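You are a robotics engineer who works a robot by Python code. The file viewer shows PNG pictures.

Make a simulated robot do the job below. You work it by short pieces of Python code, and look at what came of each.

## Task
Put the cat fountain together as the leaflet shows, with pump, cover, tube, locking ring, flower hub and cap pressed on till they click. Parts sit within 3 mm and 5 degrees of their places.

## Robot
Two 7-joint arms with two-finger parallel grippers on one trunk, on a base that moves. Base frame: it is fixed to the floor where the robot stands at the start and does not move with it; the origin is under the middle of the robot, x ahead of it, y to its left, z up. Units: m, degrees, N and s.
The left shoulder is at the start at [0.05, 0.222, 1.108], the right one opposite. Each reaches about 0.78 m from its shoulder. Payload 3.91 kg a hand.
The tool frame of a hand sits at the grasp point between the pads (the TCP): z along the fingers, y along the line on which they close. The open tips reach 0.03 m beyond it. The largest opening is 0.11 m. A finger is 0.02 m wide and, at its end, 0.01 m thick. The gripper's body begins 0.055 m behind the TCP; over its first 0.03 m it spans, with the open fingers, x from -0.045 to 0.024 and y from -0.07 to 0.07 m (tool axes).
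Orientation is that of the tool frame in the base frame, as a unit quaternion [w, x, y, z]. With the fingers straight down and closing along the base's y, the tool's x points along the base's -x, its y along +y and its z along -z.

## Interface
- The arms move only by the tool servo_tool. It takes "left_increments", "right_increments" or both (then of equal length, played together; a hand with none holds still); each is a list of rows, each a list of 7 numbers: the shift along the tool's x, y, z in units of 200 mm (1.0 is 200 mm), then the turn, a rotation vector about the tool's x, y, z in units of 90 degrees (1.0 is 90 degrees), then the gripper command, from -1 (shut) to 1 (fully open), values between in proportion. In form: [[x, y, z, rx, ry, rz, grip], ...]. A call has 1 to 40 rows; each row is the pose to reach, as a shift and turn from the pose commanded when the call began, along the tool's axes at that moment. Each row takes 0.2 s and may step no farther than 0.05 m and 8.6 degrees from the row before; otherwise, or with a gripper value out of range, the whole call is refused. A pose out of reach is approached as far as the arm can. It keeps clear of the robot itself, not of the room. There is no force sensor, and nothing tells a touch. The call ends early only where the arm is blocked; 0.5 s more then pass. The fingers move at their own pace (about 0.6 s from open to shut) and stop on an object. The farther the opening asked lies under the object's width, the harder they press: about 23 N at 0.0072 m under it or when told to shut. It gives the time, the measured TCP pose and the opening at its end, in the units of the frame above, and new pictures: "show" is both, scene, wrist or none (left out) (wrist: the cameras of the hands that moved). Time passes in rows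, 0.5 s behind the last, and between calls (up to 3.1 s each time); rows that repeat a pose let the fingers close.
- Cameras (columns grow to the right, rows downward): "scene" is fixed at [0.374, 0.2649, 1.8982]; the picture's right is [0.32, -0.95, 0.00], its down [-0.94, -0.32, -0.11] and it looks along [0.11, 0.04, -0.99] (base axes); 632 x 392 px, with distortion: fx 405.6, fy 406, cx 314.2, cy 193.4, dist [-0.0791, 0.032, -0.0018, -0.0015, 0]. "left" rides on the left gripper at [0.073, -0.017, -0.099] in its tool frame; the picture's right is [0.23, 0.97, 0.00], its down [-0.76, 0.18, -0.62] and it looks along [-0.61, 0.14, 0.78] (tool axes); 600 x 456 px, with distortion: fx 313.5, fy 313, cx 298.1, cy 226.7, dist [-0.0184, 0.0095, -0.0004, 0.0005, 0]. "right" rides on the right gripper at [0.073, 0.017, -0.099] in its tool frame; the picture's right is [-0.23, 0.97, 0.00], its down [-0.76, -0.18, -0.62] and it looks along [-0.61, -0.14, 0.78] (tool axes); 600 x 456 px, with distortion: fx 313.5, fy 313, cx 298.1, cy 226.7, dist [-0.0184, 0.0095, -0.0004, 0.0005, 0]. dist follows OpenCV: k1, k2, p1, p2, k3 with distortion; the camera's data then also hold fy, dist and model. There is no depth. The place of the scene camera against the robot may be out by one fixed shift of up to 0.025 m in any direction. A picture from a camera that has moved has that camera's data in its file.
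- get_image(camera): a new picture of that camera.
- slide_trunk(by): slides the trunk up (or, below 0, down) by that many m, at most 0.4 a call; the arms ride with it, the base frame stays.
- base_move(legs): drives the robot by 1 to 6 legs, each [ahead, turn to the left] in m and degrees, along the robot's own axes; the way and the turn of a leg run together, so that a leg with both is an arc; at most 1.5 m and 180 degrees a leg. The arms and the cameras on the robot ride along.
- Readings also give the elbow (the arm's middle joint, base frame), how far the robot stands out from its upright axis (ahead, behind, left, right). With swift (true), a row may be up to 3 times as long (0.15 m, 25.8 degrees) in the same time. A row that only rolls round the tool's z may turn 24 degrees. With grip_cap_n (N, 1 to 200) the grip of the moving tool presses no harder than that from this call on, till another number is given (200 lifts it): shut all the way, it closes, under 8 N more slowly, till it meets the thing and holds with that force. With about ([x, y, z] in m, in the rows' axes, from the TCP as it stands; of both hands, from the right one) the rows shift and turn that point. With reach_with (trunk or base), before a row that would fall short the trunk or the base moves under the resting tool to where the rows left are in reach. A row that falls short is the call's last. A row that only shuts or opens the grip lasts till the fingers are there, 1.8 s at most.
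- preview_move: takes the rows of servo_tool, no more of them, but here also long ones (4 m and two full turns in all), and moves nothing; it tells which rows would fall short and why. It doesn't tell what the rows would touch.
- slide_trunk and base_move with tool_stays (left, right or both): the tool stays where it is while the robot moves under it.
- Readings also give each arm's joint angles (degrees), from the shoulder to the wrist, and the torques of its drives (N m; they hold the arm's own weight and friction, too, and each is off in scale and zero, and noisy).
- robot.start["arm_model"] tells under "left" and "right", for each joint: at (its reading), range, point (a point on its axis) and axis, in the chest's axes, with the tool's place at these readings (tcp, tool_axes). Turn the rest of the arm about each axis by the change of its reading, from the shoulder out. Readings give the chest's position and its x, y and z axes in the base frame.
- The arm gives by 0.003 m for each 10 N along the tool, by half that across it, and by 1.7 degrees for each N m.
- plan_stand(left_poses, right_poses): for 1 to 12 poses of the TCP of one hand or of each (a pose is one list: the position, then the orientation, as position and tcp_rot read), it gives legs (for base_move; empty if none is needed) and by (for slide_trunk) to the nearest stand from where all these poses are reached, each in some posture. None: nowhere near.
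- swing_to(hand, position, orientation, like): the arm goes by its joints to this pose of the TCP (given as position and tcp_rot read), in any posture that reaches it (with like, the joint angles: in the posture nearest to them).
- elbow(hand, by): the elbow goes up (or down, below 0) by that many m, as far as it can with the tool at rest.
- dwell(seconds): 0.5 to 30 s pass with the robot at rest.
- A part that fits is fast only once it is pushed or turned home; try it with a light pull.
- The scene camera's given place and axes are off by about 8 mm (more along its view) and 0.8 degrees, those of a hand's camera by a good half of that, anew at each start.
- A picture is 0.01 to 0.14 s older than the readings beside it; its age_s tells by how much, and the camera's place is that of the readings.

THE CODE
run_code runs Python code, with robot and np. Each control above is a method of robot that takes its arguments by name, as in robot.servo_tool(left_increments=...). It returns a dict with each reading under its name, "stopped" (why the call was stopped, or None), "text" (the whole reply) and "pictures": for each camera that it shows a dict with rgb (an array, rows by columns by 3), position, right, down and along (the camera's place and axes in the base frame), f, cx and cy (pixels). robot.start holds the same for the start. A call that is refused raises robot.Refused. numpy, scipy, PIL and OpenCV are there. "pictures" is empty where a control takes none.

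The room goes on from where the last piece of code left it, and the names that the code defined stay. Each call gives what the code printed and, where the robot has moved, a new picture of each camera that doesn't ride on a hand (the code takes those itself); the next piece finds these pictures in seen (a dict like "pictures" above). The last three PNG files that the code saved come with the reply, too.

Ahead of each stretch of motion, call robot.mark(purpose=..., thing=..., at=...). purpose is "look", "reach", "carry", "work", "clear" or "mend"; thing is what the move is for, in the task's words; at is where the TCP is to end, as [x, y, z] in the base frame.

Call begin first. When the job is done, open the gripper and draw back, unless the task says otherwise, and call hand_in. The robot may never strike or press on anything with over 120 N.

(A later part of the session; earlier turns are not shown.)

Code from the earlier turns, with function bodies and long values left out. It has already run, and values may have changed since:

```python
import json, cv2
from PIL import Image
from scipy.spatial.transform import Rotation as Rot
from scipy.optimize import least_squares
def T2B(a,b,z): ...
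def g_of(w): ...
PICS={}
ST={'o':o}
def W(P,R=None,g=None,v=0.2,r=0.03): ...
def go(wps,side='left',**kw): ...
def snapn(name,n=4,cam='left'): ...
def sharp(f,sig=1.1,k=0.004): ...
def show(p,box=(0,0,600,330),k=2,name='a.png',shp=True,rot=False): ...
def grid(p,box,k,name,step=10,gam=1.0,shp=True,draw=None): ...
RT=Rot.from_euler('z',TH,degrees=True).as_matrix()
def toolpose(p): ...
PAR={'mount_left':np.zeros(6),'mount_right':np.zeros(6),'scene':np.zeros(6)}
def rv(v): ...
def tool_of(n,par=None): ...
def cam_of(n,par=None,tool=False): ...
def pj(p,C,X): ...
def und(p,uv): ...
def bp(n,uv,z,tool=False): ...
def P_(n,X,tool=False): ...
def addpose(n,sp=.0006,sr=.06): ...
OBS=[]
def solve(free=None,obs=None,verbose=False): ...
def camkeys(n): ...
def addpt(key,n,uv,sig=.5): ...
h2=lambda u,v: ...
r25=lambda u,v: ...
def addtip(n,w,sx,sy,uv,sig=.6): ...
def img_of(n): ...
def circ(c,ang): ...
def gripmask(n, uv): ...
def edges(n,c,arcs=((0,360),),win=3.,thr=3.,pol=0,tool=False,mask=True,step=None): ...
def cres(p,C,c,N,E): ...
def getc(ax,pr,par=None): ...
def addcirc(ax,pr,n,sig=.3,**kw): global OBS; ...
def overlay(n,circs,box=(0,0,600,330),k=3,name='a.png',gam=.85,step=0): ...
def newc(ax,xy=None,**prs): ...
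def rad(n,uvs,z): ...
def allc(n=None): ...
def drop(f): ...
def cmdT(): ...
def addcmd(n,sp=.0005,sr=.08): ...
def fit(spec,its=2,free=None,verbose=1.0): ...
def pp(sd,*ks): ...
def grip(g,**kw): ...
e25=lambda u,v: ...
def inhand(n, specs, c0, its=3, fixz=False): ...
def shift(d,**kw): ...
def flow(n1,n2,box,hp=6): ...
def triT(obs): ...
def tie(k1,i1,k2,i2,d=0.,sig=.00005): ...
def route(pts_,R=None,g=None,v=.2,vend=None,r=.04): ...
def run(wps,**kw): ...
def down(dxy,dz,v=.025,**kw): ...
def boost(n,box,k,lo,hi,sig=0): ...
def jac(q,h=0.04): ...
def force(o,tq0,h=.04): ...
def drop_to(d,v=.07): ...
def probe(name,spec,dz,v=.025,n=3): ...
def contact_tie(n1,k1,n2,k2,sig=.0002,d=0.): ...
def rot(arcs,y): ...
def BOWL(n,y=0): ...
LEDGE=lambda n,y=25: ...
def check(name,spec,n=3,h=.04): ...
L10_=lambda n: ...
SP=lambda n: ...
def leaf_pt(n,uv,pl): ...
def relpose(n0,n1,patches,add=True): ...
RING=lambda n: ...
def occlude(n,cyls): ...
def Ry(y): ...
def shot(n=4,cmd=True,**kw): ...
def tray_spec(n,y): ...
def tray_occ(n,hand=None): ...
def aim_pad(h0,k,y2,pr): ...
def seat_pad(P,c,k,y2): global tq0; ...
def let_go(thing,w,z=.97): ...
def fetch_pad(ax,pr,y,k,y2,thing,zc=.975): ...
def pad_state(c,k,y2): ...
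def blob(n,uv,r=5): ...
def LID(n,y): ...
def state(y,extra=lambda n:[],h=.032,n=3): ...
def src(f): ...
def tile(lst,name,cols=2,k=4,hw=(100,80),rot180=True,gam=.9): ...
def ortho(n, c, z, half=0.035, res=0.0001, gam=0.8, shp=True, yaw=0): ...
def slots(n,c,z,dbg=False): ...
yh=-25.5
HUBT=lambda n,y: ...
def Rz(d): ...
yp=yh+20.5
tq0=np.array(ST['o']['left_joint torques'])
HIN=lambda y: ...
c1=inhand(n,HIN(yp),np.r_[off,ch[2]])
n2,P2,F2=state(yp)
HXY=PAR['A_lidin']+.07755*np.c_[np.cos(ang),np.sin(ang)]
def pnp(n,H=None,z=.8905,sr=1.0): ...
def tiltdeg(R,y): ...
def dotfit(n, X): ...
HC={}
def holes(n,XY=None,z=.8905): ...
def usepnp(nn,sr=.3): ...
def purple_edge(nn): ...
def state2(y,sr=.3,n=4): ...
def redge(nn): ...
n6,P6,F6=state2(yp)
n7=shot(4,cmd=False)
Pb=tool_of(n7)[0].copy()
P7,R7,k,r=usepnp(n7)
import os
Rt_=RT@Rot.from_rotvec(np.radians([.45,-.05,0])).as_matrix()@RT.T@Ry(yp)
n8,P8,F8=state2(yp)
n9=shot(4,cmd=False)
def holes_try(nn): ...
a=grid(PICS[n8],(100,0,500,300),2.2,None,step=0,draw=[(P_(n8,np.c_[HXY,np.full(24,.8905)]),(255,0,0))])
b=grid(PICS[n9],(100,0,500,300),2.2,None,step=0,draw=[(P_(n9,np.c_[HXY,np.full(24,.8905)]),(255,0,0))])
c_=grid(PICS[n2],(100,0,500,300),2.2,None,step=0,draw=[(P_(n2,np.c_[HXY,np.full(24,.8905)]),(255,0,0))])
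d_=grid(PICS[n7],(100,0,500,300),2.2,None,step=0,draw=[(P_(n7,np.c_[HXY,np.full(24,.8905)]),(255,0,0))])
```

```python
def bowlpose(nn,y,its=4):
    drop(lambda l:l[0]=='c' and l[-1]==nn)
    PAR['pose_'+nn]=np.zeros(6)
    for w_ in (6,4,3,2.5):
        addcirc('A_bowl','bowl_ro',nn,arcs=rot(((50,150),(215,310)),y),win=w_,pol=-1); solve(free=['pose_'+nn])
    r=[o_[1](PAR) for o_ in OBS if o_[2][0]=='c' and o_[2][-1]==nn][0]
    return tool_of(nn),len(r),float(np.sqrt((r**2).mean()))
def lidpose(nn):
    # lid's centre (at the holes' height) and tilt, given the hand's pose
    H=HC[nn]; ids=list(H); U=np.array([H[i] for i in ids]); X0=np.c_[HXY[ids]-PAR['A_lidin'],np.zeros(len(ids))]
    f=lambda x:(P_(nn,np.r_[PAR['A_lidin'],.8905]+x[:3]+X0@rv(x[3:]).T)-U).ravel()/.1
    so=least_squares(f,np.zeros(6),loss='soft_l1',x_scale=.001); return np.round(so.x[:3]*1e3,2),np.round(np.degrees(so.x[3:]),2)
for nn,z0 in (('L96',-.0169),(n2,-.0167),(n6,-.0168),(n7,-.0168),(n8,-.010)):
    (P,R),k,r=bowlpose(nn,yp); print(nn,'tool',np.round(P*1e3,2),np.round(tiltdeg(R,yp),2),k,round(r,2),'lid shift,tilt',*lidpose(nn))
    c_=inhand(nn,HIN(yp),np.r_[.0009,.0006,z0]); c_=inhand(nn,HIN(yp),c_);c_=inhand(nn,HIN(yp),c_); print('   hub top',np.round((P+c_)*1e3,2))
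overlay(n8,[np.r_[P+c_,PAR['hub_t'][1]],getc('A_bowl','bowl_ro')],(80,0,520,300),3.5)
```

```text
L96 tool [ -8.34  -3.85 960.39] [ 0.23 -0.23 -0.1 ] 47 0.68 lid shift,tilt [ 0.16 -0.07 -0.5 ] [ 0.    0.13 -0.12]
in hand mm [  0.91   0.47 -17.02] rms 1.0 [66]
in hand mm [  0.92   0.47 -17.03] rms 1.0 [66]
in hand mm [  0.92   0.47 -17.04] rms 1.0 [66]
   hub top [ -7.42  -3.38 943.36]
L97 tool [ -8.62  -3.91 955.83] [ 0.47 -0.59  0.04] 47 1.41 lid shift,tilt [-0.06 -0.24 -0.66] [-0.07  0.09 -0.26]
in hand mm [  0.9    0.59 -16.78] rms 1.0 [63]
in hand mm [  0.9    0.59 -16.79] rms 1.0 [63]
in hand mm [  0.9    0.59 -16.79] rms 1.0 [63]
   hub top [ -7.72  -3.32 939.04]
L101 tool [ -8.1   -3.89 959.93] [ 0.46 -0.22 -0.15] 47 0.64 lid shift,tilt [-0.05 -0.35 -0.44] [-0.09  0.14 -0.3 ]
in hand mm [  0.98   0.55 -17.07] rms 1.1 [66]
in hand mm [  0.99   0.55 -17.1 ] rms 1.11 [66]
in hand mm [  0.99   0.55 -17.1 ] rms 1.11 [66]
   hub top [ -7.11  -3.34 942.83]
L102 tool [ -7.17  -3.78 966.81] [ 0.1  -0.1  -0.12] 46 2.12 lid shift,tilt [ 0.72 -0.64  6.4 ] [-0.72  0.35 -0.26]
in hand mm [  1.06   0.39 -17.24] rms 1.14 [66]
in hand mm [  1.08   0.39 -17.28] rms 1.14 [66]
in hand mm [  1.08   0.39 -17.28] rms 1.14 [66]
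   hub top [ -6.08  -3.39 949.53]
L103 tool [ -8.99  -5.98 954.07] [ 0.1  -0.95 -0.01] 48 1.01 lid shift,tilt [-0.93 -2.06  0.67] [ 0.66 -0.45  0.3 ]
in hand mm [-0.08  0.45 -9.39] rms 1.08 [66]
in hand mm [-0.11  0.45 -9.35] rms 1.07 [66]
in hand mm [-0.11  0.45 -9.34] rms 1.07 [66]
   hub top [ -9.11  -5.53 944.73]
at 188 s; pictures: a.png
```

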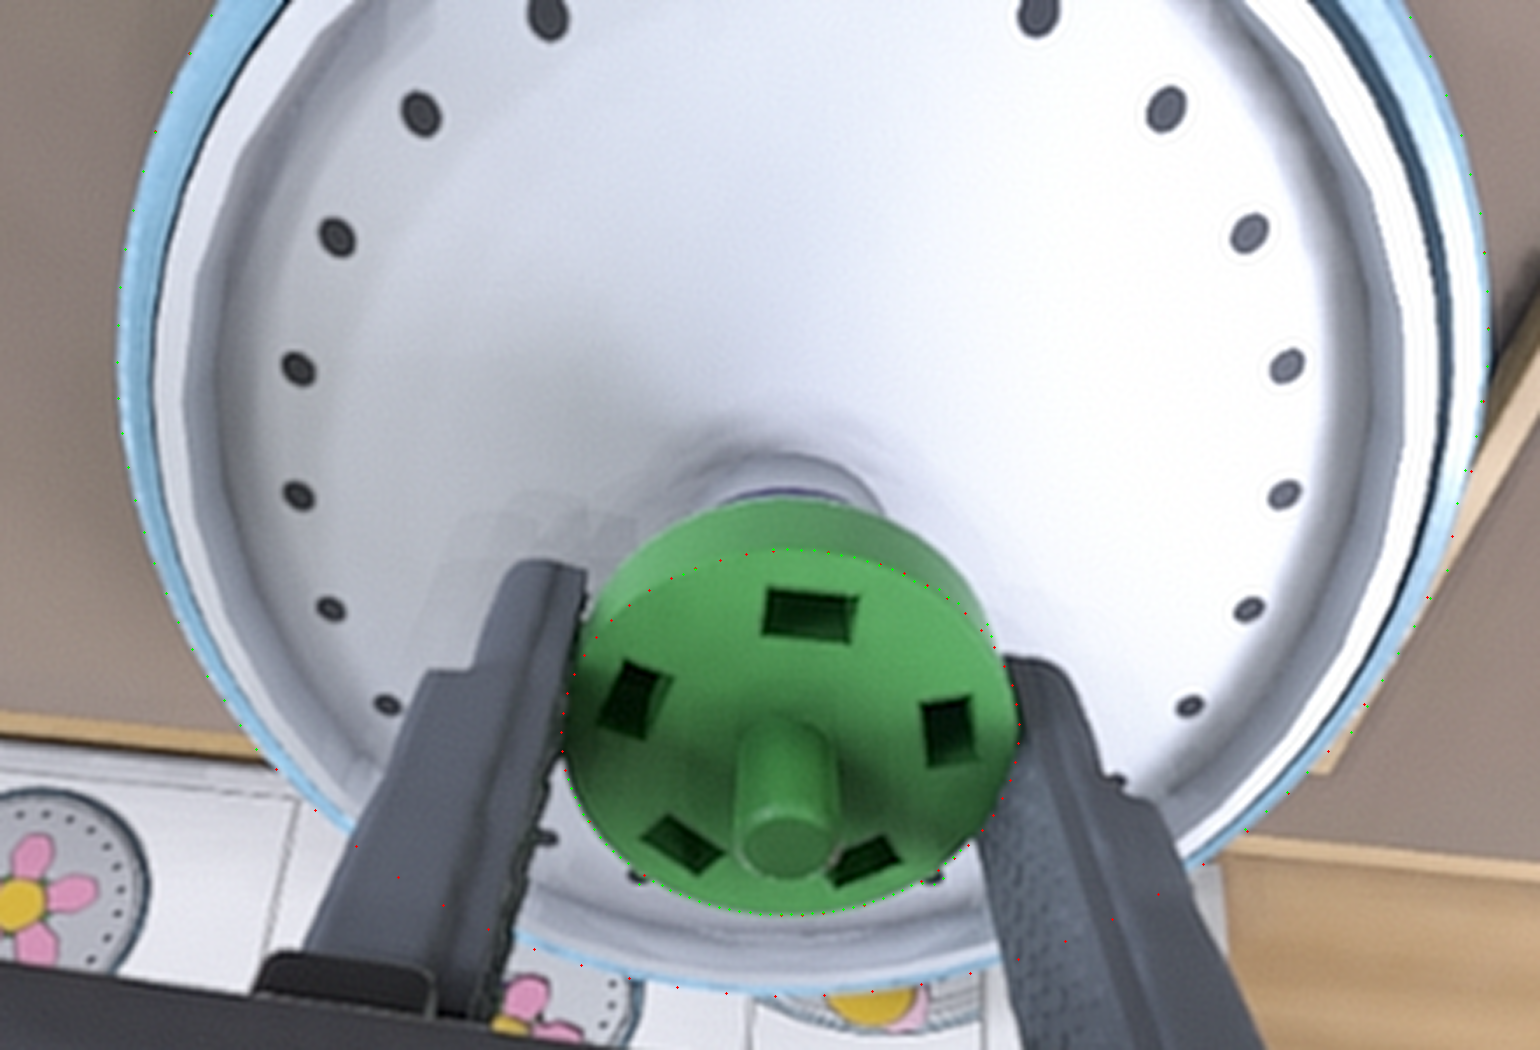

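```python
shift([0,0,.9570-cmdT()[2]],v=.04)
def look(y,z0,its=3):
    nn=shot(4,cmd=False); (P,R),k,r=bowlpose(nn,y); keep=PAR['pose_'+nn].copy()
    # find the holes, starting from several guesses of the lid's height
    best={}
    for dz in (0,.003,.006):
        PAR['pose_'+nn]=keep-np.r_[0,0,dz,0,0,0]; HC.pop(nn,None); H=holes(nn)
        if len(H)>len(best): best=H
    HC[nn]=best
    if len(best)>=3:
        usepnp(nn); HC.pop(nn); H=holes(nn)
        if len(H)<len(best): HC[nn]=best
    PAR['pose_'+nn]=keep
    print(nn,'tool',np.round(P*1e3,2),'tilt',np.round(tiltdeg(R,y),2),k,round(r,2),'cmd',np.round(cmdT()*1e3,2),'F',force(ST['o'],tq0,.032)[0])
    print('   lid shift,tilt',*lidpose(nn),len(HC[nn]))
    c_=np.r_[.0003,.0005,z0]
    import io,contextlib
    with contextlib.redirect_stdout(io.StringIO()):
        for i in range(its): c_=inhand(nn,HIN(y),c_)
    print('   hub in hand',np.round(c_*1e3,2),'hub top',np.round((P+c_)*1e3,2))
    return nn,P,c_
n10,P,c_=look(yp,-.0094)
overlay(n10,[np.r_[P+c_,PAR['hub_t'][1]],getc('A_bowl','bowl_ro')],(80,0,520,300),3)
```

```text
t 188.7 stopped None | T [-0.0088 -0.0039  0.956 ] err mm [-0.2  0.4 -1. ] deg [-0.05 -0.41 -0.19] w 0.0547
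   q [45.5, 78.4, -37.4, 82.4, 80.2, -97.3, 28.8] tq [8.3, 10.73, 7.24, 1.33, -0.11, -0.62, -0.04] elbow [-0.26  0.14  1.11] chest z 1.1508
["left joints allow a turn about the tool's z of: [200.0, -140.0]"]
L105 tool [ -8.15  -3.77 956.05] tilt [ 0.59 -0.16 -0.03] 46 1.44 cmd [ -8.8  -4.4 957. ] F [ 2.4 -2.1 -5.3]
   lid shift,tilt [-0.94  0.7   2.51] [1.06 0.13 0.31] 11
   hub in hand [  0.33   0.82 -10.15] hub top [ -7.82  -2.95 945.89]
at 189 s; pictures: scene, a.png
```

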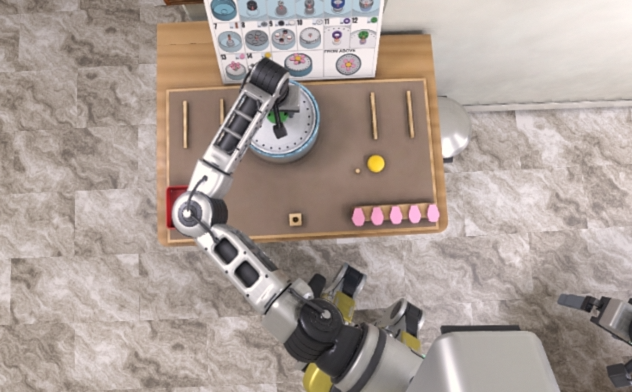

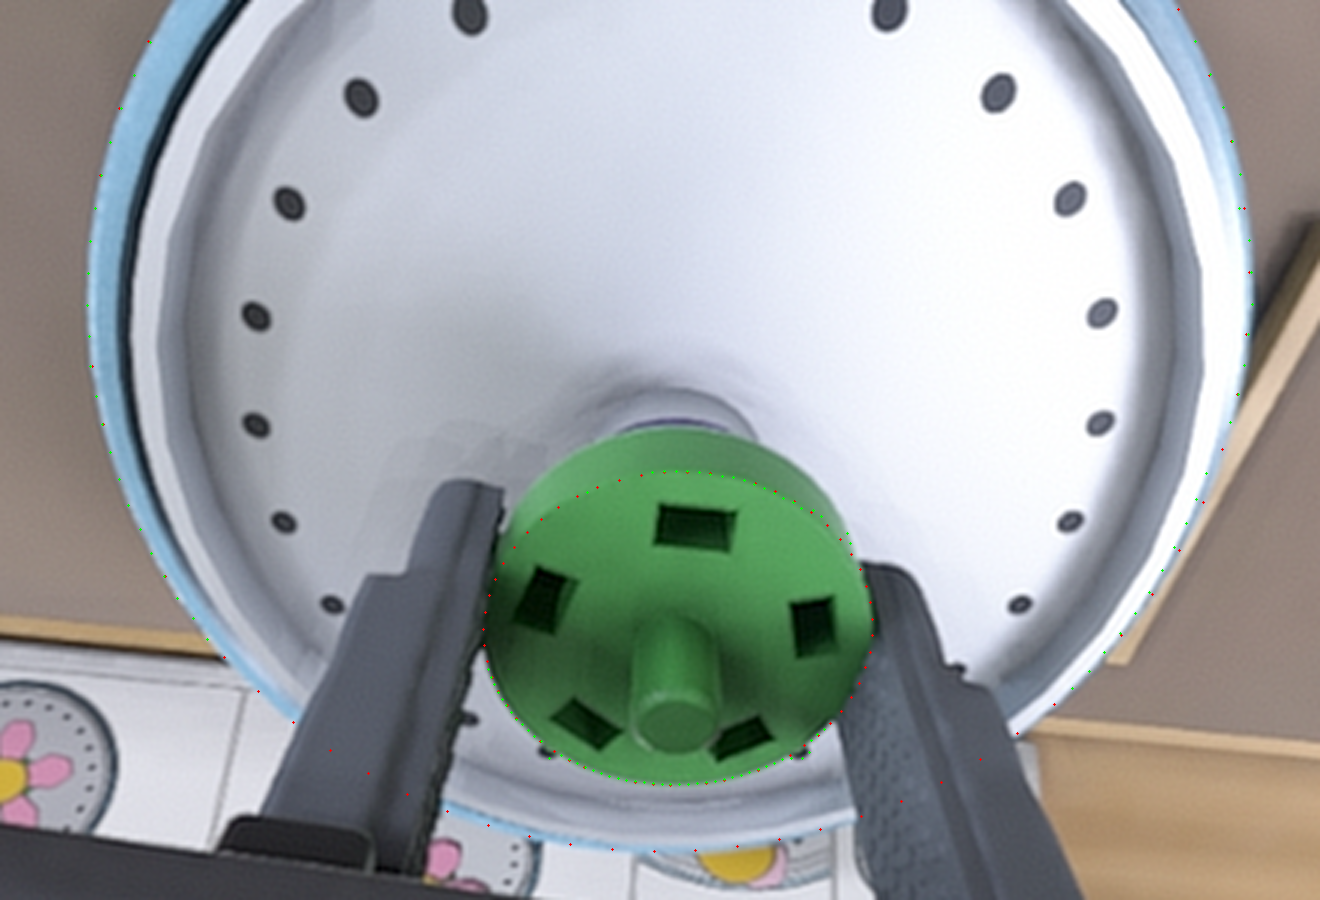

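```python
def hubalign(ref,nn,c_ref,c_n):
    # shift of the peg's top and of each slot between two pictures, seen in top views centred on the disc
    out=[]
    Pr=tool_of(ref)[0]+c_ref; Pn=tool_of(nn)[0]+c_n
    return Pr,Pn
def shiftof(A,B,m):
    A=A.astype(np.float32).mean(2); B=B.astype(np.float32).mean(2)
    A=A-cv2.GaussianBlur(A,(0,0),12); B=B-cv2.GaussianBlur(B,(0,0),12)
    wm=np.eye(2,3,dtype=np.float32)
    cc,wm=cv2.findTransformECC(A,B,wm,cv2.MOTION_TRANSLATION,(3,100,1e-6),m,5)
    return np.array([-wm[1,2],-wm[0,2]])*.1,cc
import io,contextlib
def hubc(nn,z0,y):
    c_=np.r_[.0005,.0005,z0]
    with contextlib.redirect_stdout(io.StringIO()):
        for i in range(3): c_=inhand(nn,HIN(y),c_)
    return tool_of(nn)[0]+c_
Hs={nn:hubc(nn,z0,y) for nn,z0,y in (('L94',-.0172,yh),('L95',-.017,yp),('L96',-.017,yp),(n2,-.0168,yp),(n6,-.017,yp),(n7,-.017,yp),(n8,-.0094,yp),(n10,-.0101,yp))}
ims=[]
yy,xx=np.mgrid[:240,:240]; msk=(np.hypot(xx-120,yy-120)<68).astype(np.uint8)
for nn,Hc in Hs.items():
    y_=-20.5 if nn=='L94' else 0
    top=ortho(nn,Hc,Hc[2]+.0163,half=.012,yaw=y_); ims.append(top)
    d,cc=shiftof(ims[0],top,msk)
    sl=[]
    for k,an in enumerate((180,108,-108,36,-36)):
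        def sv(n_,H_,y2): return ortho(n_,H_[:2]+.0198*np.array([np.cos(np.radians(an+y2)),np.sin(np.radians(an+y2))]),H_[2],half=.012,yaw=y2)
        try: sl.append(shiftof(sv('L94',Hs['L94'],-20.5),sv(nn,Hc,y_),msk)[0])
        except Exception: sl.append([np.nan]*2)
    sl=np.array(sl); print(nn,np.round(Hc*1e3,2),'peg',np.round(d,2),round(cc,2),'slots',np.round(np.nanmedian(sl,0),2),'tilt about a,b',np.round(np.degrees(np.array([-1,1])*(d-np.nanmedian(sl,0))[::-1]/16.3),2))
Image.fromarray(np.hstack(ims)).save('a.png')
```

```text
L94 [-246.34  -91.81  831.7 ] peg [-0. -0.] 1.0 slots [-0. -0.] tilt about a,b [ 0. -0.]
L95 [ -7.28  -2.54 953.42] peg [-0.33 -0.2 ] 0.76 slots [-0.18 -0.26] tilt about a,b [-0.19 -0.55]
L96 [ -7.42  -3.38 943.36] peg [-0.18 -0.11] 0.73 slots [-0.12 -0.1 ] tilt about a,b [ 0.06 -0.2 ]
L97 [ -7.72  -3.32 939.04] peg [-0.31 -0.27] 0.7 slots [-0.16 -0.2 ] tilt about a,b [ 0.26 -0.55]
L101 [ -7.11  -3.34 942.83] peg [-0.16 -0.21] 0.73 slots [-0.12 -0.1 ] tilt about a,b [ 0.37 -0.13]
L102 [ -6.08  -3.39 949.53] peg [-0.1  -0.03] 0.74 slots [-0.1  -0.05] tilt about a,b [-0.08  0.03]
L103 [ -9.11  -5.53 944.73] peg [-0.55 -0.91] 0.76 slots [-0.13 -0.43] tilt about a,b [ 1.69 -1.51]
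Traceback (most recent call last):
  File "code135", line 24, in <module>
    d,cc=shiftof(ims[0],top,msk)
         ~~~~~~~^^^^^^^^^^^^^^^^
  File "code135", line 10, in shiftof
    cc,wm=cv2.findTransformECC(A,B,wm,cv2.MOTION_TRANSLATION,(3,100,1e-6),m,5)
          ~~~~~~~~~~~~~~~~~~~~^^^^^^^^^^^^^^^^^^^^^^^^^^^^^^^^^^^^^^^^^^^^^^^^
cv2.error: OpenCV(4.12.0) /io/opencv/modules/video/src/ecc.cpp:589: error: (-7:Iterations do not converge) The algorithm stopped before its convergence. The correlation is going to be minimized. Images may be uncorrelated or non-overlapped in function 'findTransformECC'
at 189 s; pictures: none, as the robot has not moved
```

```python
ims=[]
ref=n6
for nn,Hc in list(Hs.items())[1:]:
    top=ortho(nn,Hc,Hc[2]+.0163,half=.012); ims.append(top)
    try: d,cc=shiftof(ortho(ref,Hs[ref],Hs[ref][2]+.0163,half=.012),top,msk)
    except Exception: d,cc=np.full(2,np.nan),0
    sl=[]
    for k,an in enumerate((180,108,-108,36,-36)):
        try: sl.append(shiftof(sv(ref,Hs[ref],0),sv(nn,Hc,0),msk)[0])
        except Exception: sl.append([np.nan]*2)
    sl=np.array(sl); print(nn,np.round(Hc*1e3,2),'peg',np.round(d,2),round(cc,2),'slots',np.round(np.nanmean(sl,0),2),'tilt about a,b',np.round(np.degrees(np.array([-1,1])*(d-np.nanmean(sl,0))[::-1]/16.3),2))
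Image.fromarray(np.hstack(ims)).save('a.png')
```

```text
L95 [ -7.28  -2.54 953.42] peg [-0.18 -0.05] 0.92 slots [-0.12 -0.14] tilt about a,b [-0.3  -0.19]
L96 [ -7.42  -3.38 943.36] peg [-0.05  0.06] 0.93 slots [-0.01  0.  ] tilt about a,b [-0.21 -0.16]
L97 [ -7.72  -3.32 939.04] peg [-0.15 -0.08] 0.97 slots [-0.01 -0.07] tilt about a,b [ 0.05 -0.48]
L101 [ -7.11  -3.34 942.83] peg [0. 0.] 1.0 slots [0. 0.] tilt about a,b [-0.  0.]
L102 [ -6.08  -3.39 949.53] peg [0.04 0.18] 0.98 slots [-0.01  0.06] tilt about a,b [-0.43  0.17]
L103 [ -9.11  -5.53 944.73] peg [-0.5  -0.68] 0.79 slots [-0.03 -0.38] tilt about a,b [ 1.05 -1.65]
L105 [ -7.82  -2.95 945.89] peg [-0.09 -0.81] 0.82 slots [-0.   -0.39] tilt about a,b [ 1.49 -0.33]
at 189 s; pictures: a.png
```

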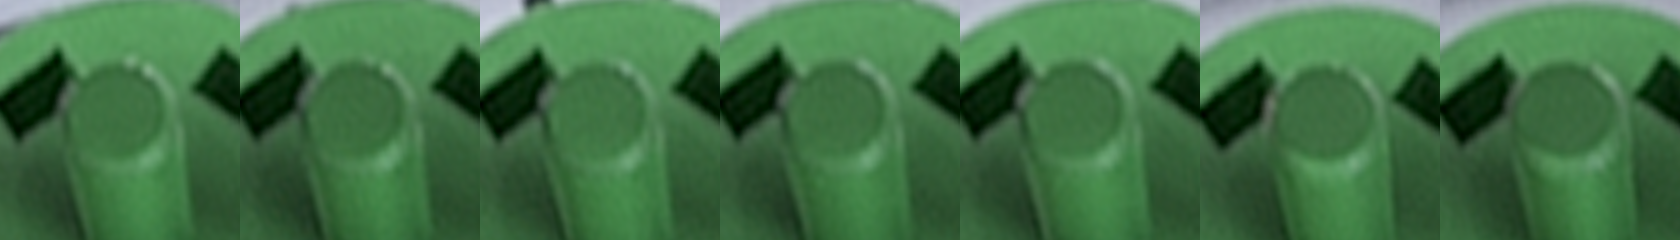

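```python
def Rtilt(ta,tb,y): return RT@Rot.from_rotvec(np.radians([ta,tb,0])).as_matrix()@RT.T@Ry(y)
R2=Rtilt(-.65,-.05,yp)
go([W(T2B(-.0085,-.0044,.9565),R2,v=.02,r=.0),W(T2B(-.0085,-.0044,.9495),R2,v=.015)])
n11,P,c_=look(yp,-.0100)
```

```text
t 189.9 stopped None | T [-0.0076 -0.0037  0.9552] err mm [0.6 1.  5.7] deg [ 0.09 -0.25 -0.07] w 0.0547
   q [44.9, 78.7, -37.1, 81.8, 81.2, -96.5, 28.2] tq [4.38, 7.43, 4.34, 1.16, -0.09, 0.4, -0.07] elbow [-0.26  0.14  1.11] chest z 1.1515
["left joints allow a turn about the tool's z of: [200.0, -140.0]"]
L106 tool [ -8.44  -3.22 954.88] tilt [-0.58 -0.29  0.04] 45 0.88 cmd [ -8.5  -4.4 949.5] F [-1.4  0.5  7.4]
   lid shift,tilt [-1.1  -0.07  1.35] [-0.14 -0.09  0.34] 12
   hub in hand [  0.32   0.33 -10.12] hub top [ -8.12  -2.89 944.76]
at 190 s; pictures: scene
```

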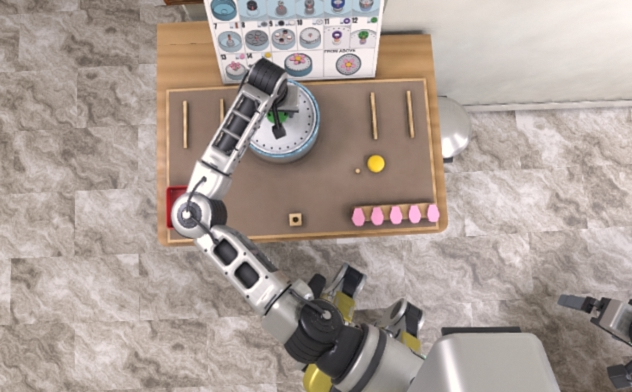

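```python
go([W(T2B(-.0085,-.0046,.9575),R2,v=.03,r=.0),W(T2B(-.0074,-.0047,.9575),R2,v=.02,r=.0),W(T2B(-.0074,-.0047,.9505),R2,v=.02)])
n12,P,c_=look(yp,-.0100)
```

```text
t 191.1 stopped None | T [-0.007  -0.0049  0.9507] err mm [ 0.5 -0.   0.2] deg [0.15 0.11 0.04] w 0.0547
   q [44.9, 78.0, -37.2, 81.2, 80.6, -96.5, 28.0] tq [7.79, 8.51, 6.52, 1.19, 0.02, -0.04, -0.07] elbow [-0.26  0.14  1.11] chest z 1.1495
["left joints allow a turn about the tool's z of: [200.0, -140.0]"]
L107 tool [ -6.19  -4.02 950.31] tilt [-0.41  0.08 -0.02] 46 1.32 cmd [ -7.4  -4.7 950.5] F [ 0.5 -0.2 -1.2]
   lid shift,tilt [ 0.52 -0.71 -0.68] [0.02 0.25 0.27] 12
   hub in hand [  0.5    0.37 -10.5 ] hub top [ -5.69  -3.65 939.81]
at 191 s; pictures: scene
```

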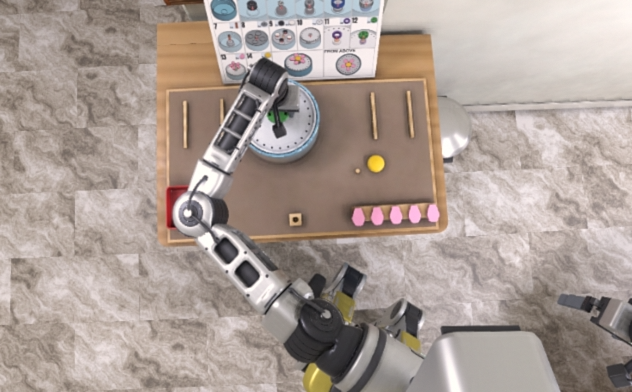

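```python
robot.mark(purpose='mend',thing='cover',at=list(map(float,T2B(-.0083,-.0043,.9687))))
go([W(T2B(-.0086,-.0044,.9470),R2,v=.02)])
grip(g_of(.064))
Rp=Ry(yp)
go([W(T2B(-.0085,-.0044,.9765),Rp,g_of(.064),v=.1,r=0)])
grip(g_of(.022))
n13=shot(); tq0=np.array(ST['o']['left_joint torques'])
(P,R),k,r=bowlpose(n13,yp); HC.pop(n13,None); holes(n13); print(np.round(P*1e3,2),k,r,'lid',*lidpose(n13))
Hc=hubc(n13,-.0375,yp); print('hub top',np.round(Hc*1e3,2))
overlay(n13,[np.r_[Hc,PAR['hub_t'][1]],getc('A_bowl','bowl_ro')],(80,0,520,300),3)
```

```text
t 191.6 stopped None | T [-0.0076 -0.0032  0.9493] err mm [0.5 1.4 2.3] deg [ 0.31 -0.22 -0.07] w 0.0547
   q [44.4, 78.5, -37.2, 81.8, 80.9, -95.8, 28.3] tq [5.17, 8.31, 4.53, 1.27, 0.34, -0.17, -0.04] elbow [-0.26  0.14  1.11] chest z 1.1496
["left joints allow a turn about the tool's z of: [200.0, -140.0]"]
t 192.2 stopped None | T [-0.0082 -0.0027  0.9451] err mm [-0.3  1.7 -1.9] deg [ 0.15  0.1  -0.08] w 0.0637
   q [44.3, 78.2, -37.4, 81.4, 80.8, -95.9, 28.1] tq [7.83, 8.55, 6.18, 1.03, 0.03, -0.08, -0.05] elbow [-0.26  0.14  1.11] chest z 1.1494
["left joints allow a turn about the tool's z of: [200.0, -140.0]"]
t 193.2 stopped None | T [-0.0077 -0.0035  0.9759] err mm [ 0.4  1.1 -0.6] deg [ 0.11  0.02 -0.07] w 0.0637
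   q [48.3, 77.7, -36.0, 81.5, 79.8, -101.5, 28.3] tq [8.04, 7.84, 6.17, 1.11, -0.07, -0.06, -0.09] elbow [-0.26  0.14  1.12] chest z 1.1495
["left joints allow a turn about the tool's z of: [200.0, -140.0]"]
t 193.9 stopped None | T [-0.0077 -0.0035  0.9759] err mm [ 0.4  1.1 -0.6] deg [ 0.11  0.02 -0.07] w 0.0222
   q [48.3, 77.7, -36.0, 81.5, 79.8, -101.5, 28.3] tq [7.88, 8.49, 6.12, 1.36, 0.02, 0.01, -0.06] elbow [-0.26  0.14  1.12] chest z 1.1495
["left joints allow a turn about the tool's z of: [200.0, -140.0]"]
[ -7.24  -3.69 976.53] 54 0.35421370283884845 lid [ 0.52 -0.61 -0.66] [-0.21  0.17  0.21]
hub top [ -6.93  -2.88 940.08]
at 194 s; pictures: scene, a.png
```

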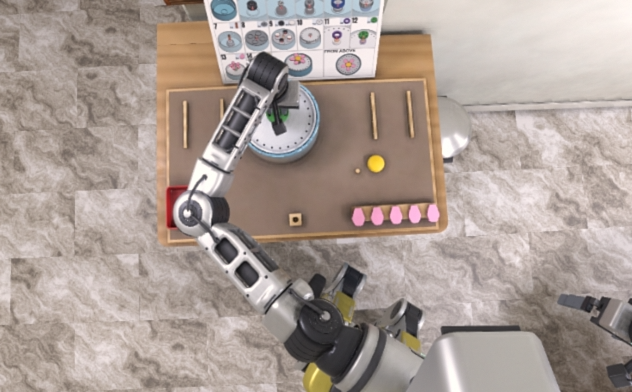

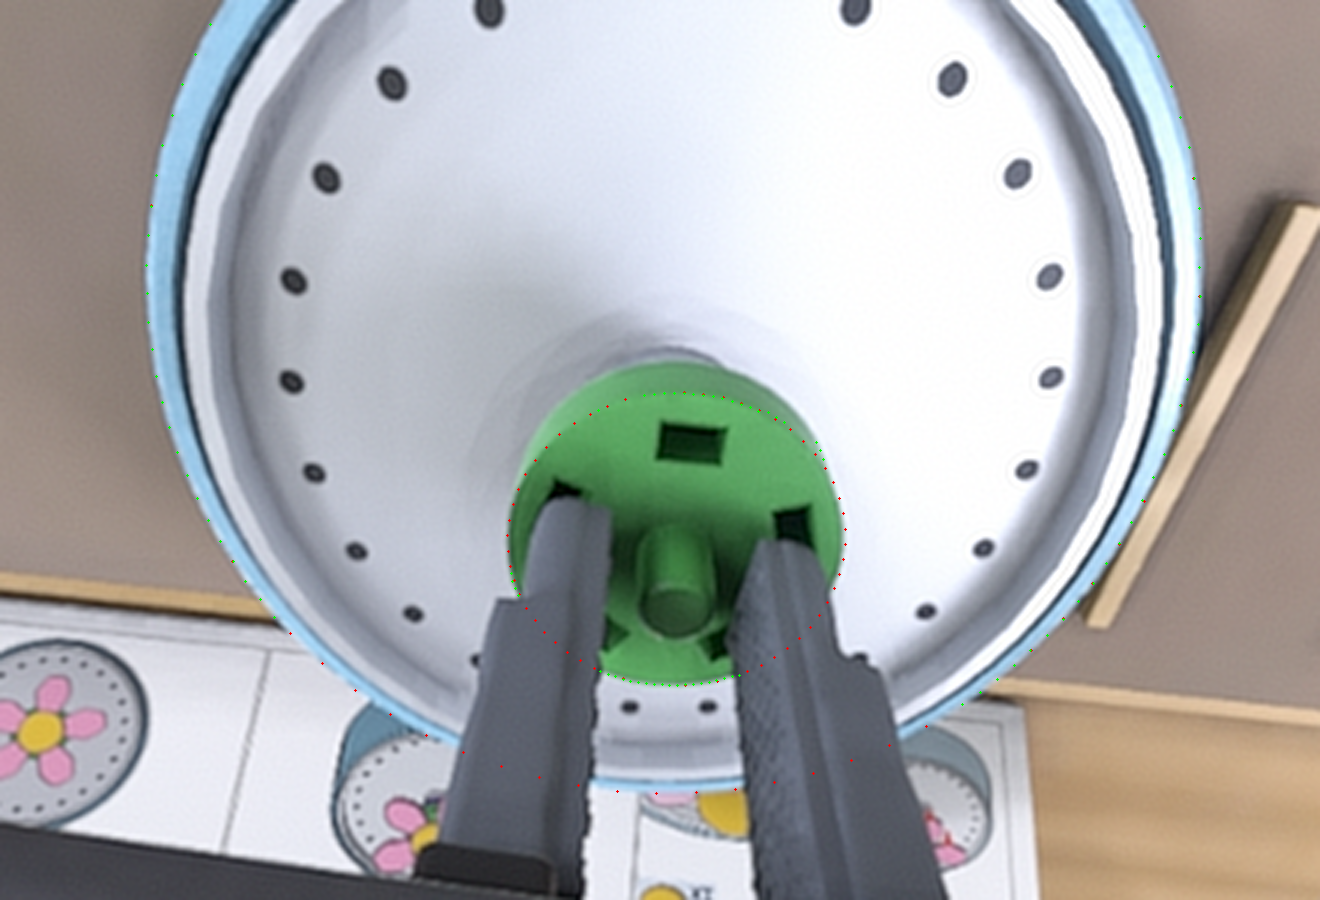

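```python
go([W(T2B(-.0082,-.0039,.9700),Rp,v=.04,r=.002),W(T2B(-.0080,-.0039,.9490),Rp,v=.03)])
def look2(y,z0):
    nn=shot(4,cmd=False); (P,R),k,r=bowlpose(nn,y); HC.pop(nn,None); holes(nn)
    print(nn,'tool',np.round(P*1e3,2),'tilt',np.round(tiltdeg(R,y),2),k,round(r,2),'cmd',np.round(cmdT()*1e3,2),'F',force(ST['o'],tq0,.032)[0])
    Hc=hubc(nn,z0,y); ls=lidpose(nn); print('   lid',*ls,len(HC[nn]),'hub top',np.round(Hc*1e3,2),'hub-lid z',round(Hc[2]*1e3-ls[0][2],2),'tool-lid z',round(P[2]*1e3-ls[0][2],2))
    return nn,P,Hc
n14,P,Hc=look2(yp,-.0297)
overlay(n14,[np.r_[Hc,PAR['hub_t'][1]],getc('A_bowl','bowl_ro')],(80,0,520,300),3)
```

```text
t 195.4 stopped None | T [-0.0085 -0.0036  0.9709] err mm [-0.6  0.1 21.9] deg [ 0.24 -0.89  0.04] w 0.0222
   q [46.4, 78.1, -35.9, 81.6, 80.0, -99.0, 28.2] tq [-5.46, 0.32, -4.93, -0.1, 0.18, 0.31, 0.02] elbow [-0.26  0.14  1.12] chest z 1.1506
["left joints allow a turn about the tool's z of: [200.0, -140.0]"]
L109 tool [ -8.16  -3.49 970.13] tilt [-0.22 -0.75  0.2 ] 54 0.51 cmd [ -8.   -3.9 949. ] F [-1.1  1.5 38. ]
   lid [ 0.53 -0.65 -0.58] [-0.1   0.17  0.29] 16 hub top [ -7.45  -2.25 938.76] hub-lid z 939.34 tool-lid z 970.71
at 195 s; pictures: scene, a.png
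```

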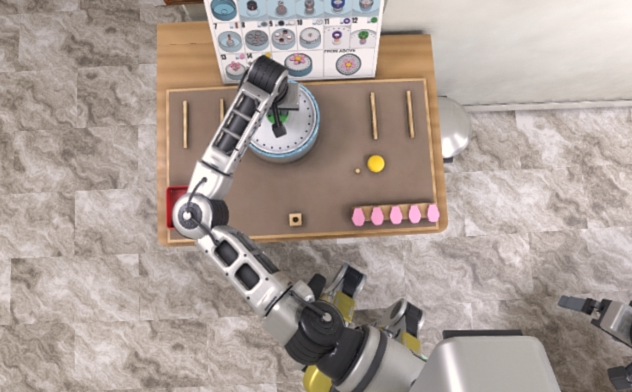

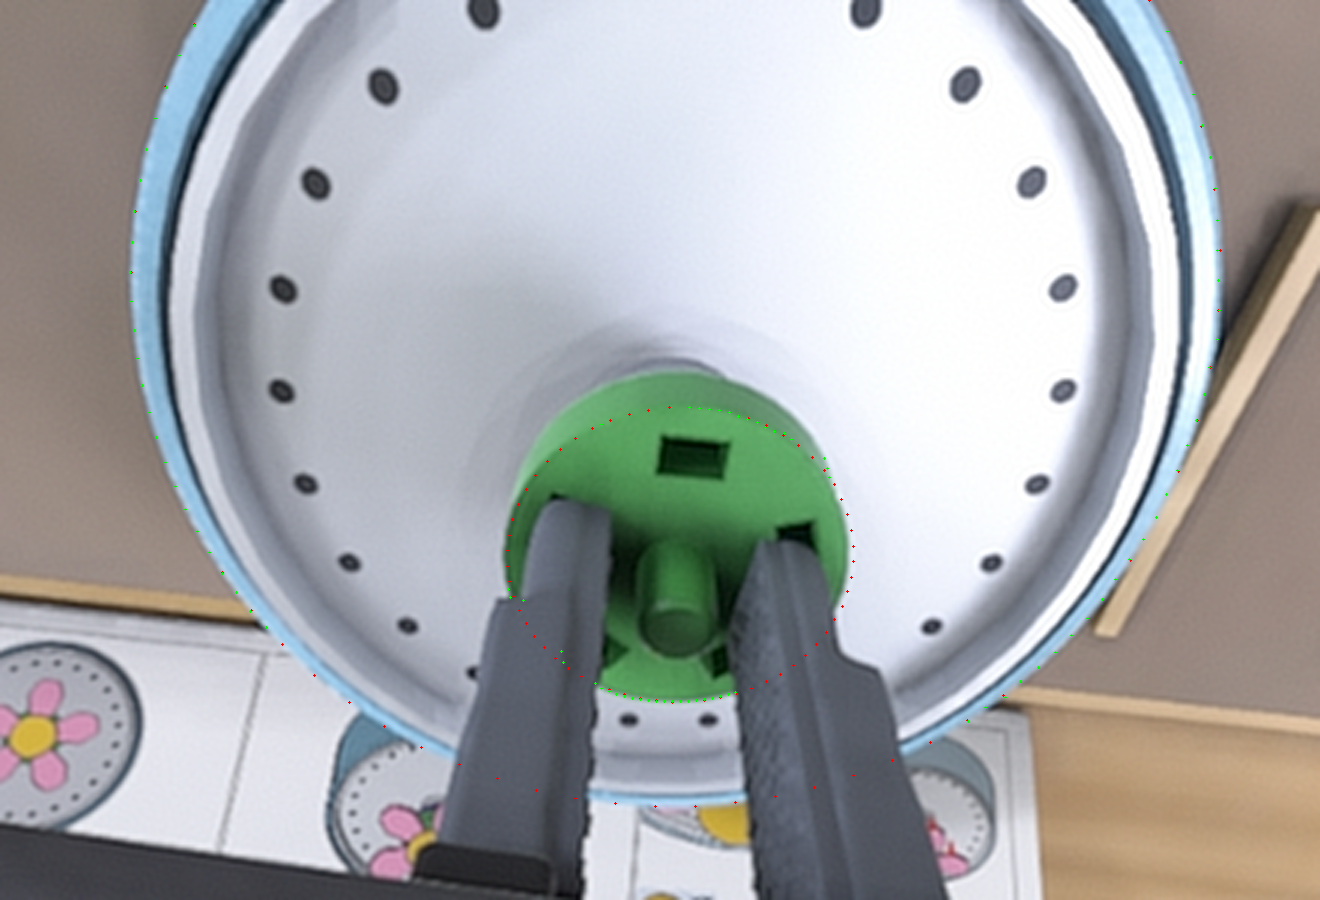

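```python
go([W(T2B(-.0080,-.0039,.9725),Rp,v=.04)])
n15,P,Hc=look2(yp,-.033)
tq0=np.array(ST['o']['left_joint torques'])
def pegc(nn,H0,h=.0163):
    top=ortho(nn,H0,H0[2]+h,half=.012); return top
a=np.hstack([ortho(n15,P,Hc[2]+.0163,half=.012),ortho(n15,P,Hc[2],half=.012)])
a=cv2.resize(a,None,fx=3,fy=3,interpolation=cv2.INTER_CUBIC)
for x0 in (360,1080): cv2.circle(a,(x0,360),int(5.8*30),(255,0,0),1); cv2.circle(a,(x0,360),2,(255,0,0),-1)
Image.fromarray(a).save('a.png')
```

```text
t 196.5 stopped None | T [-0.0073 -0.0026  0.9735] err mm [0.2 1.5 1. ] deg [0.1  0.13 0.04] w 0.0222
   q [47.5, 77.7, -35.7, 81.6, 79.8, -100.9, 28.3] tq [7.44, 8.47, 6.13, 1.49, 0.01, 0.07, -0.06] elbow [-0.26  0.14  1.11] chest z 1.1492
["left joints allow a turn about the tool's z of: [200.0, -140.0]"]
L110 tool [ -7.67  -3.37 972.52] tilt [-0.02  0.06 -0.  ] 54 0.69 cmd [ -8.   -3.9 972.5] F [-0.2  0.1  0.5]
   lid [ 0.48 -0.58 -0.5 ] [-0.19  0.14  0.22] 16 hub top [ -7.06  -2.5  938.92] hub-lid z 939.42 tool-lid z 973.02
at 196 s; pictures: scene, a.png
```

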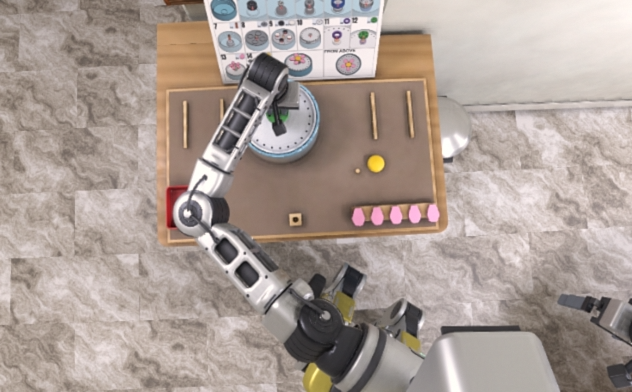

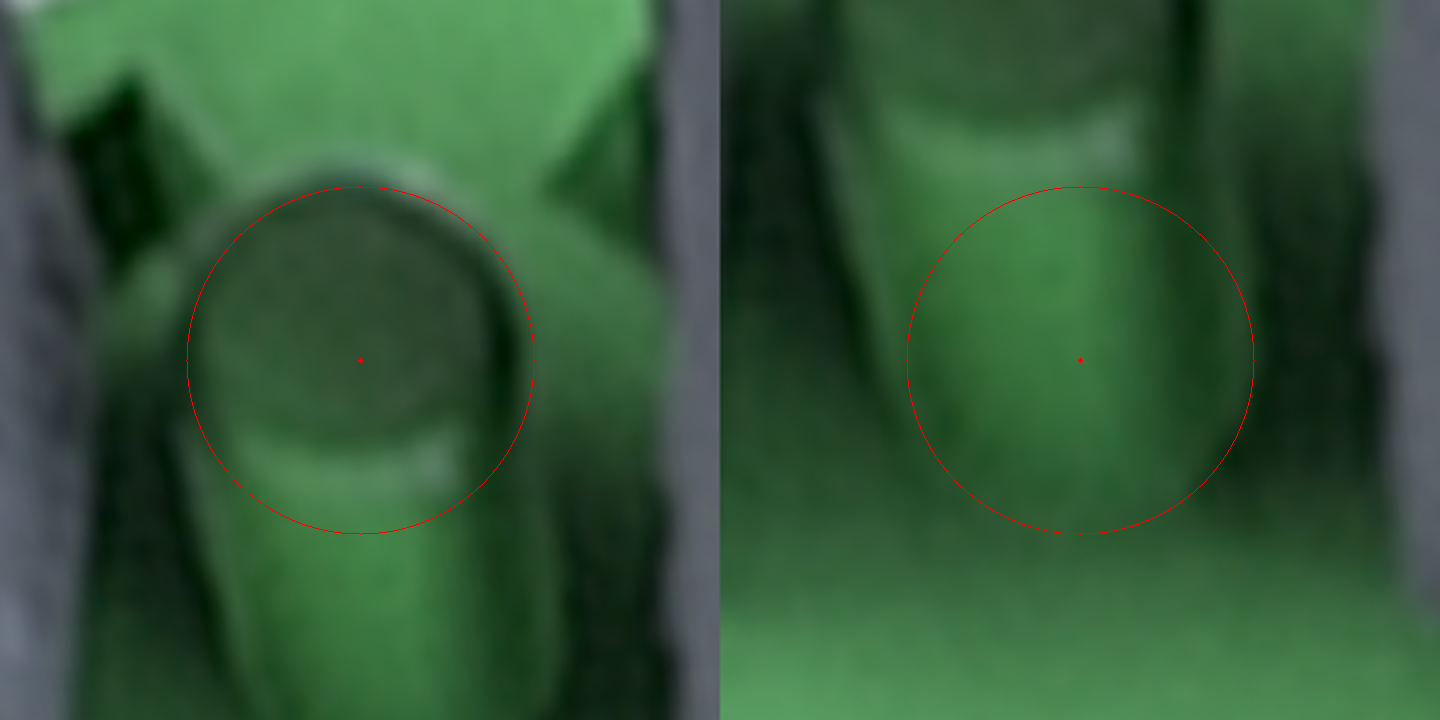

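```python
grip(-1,grip_cap_n=7)
n16,P16,H16=look2(yp,-.033)
shift([0,0,.0018],v=.02)
n17,P17,H17=look2(yp,-.033)
tile([(n16,(305,160)),(n17,(305,160))],'a.png',cols=2,k=5,hw=(80,80),rot180=False)
```

```text
t 197.8 stopped None | T [-0.0074 -0.0026  0.974 ] err mm [0.1 1.5 1.5] deg [0.11 0.02 0.04] w 0.0112
   q [47.4, 77.8, -35.7, 81.7, 79.8, -100.9, 28.3] tq [6.77, 8.39, 5.78, 1.37, 0.08, 0.09, -0.08] elbow [-0.26  0.14  1.11] chest z 1.1495
["left joints allow a turn about the tool's z of: [200.0, -140.0]"]
L111 tool [ -7.75  -3.42 973.09] tilt [-0.03  0.02 -0.01] 55 0.56 cmd [ -8.   -3.9 972.5] F [0.1 0.2 1.4]
   lid [ 0.5  -0.58 -0.49] [-0.21  0.16  0.22] 16 hub top [ -7.3   -3.11 939.38] hub-lid z 939.87 tool-lid z 973.58
t 198.6 stopped None | T [-0.0086 -0.0042  0.9749] err mm [-0.5 -0.5  0.6] deg [0.1  0.13 0.04] w 0.0112
   q [47.6, 77.7, -35.6, 81.6, 79.8, -101.2, 28.3] tq [8.14, 8.07, 6.22, 0.93, -0.12, -0.06, -0.09] elbow [-0.26  0.14  1.11] chest z 1.1495
["left joints allow a turn about the tool's z of: [200.0, -140.0]"]
L112 tool [ -7.25  -3.59 974.33] tilt [ 0.09 -0.   -0.03] 55 0.47 cmd [ -8.   -3.9 974.3] F [ 0.1 -0.8 -0.5]
   lid [ 0.49 -0.7  -0.55] [-0.07  0.06  0.2 ] 16 hub top [ -6.71  -3.2  940.5 ] hub-lid z 941.05 tool-lid z 974.88
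at 199 s; pictures: scene, a.png
```

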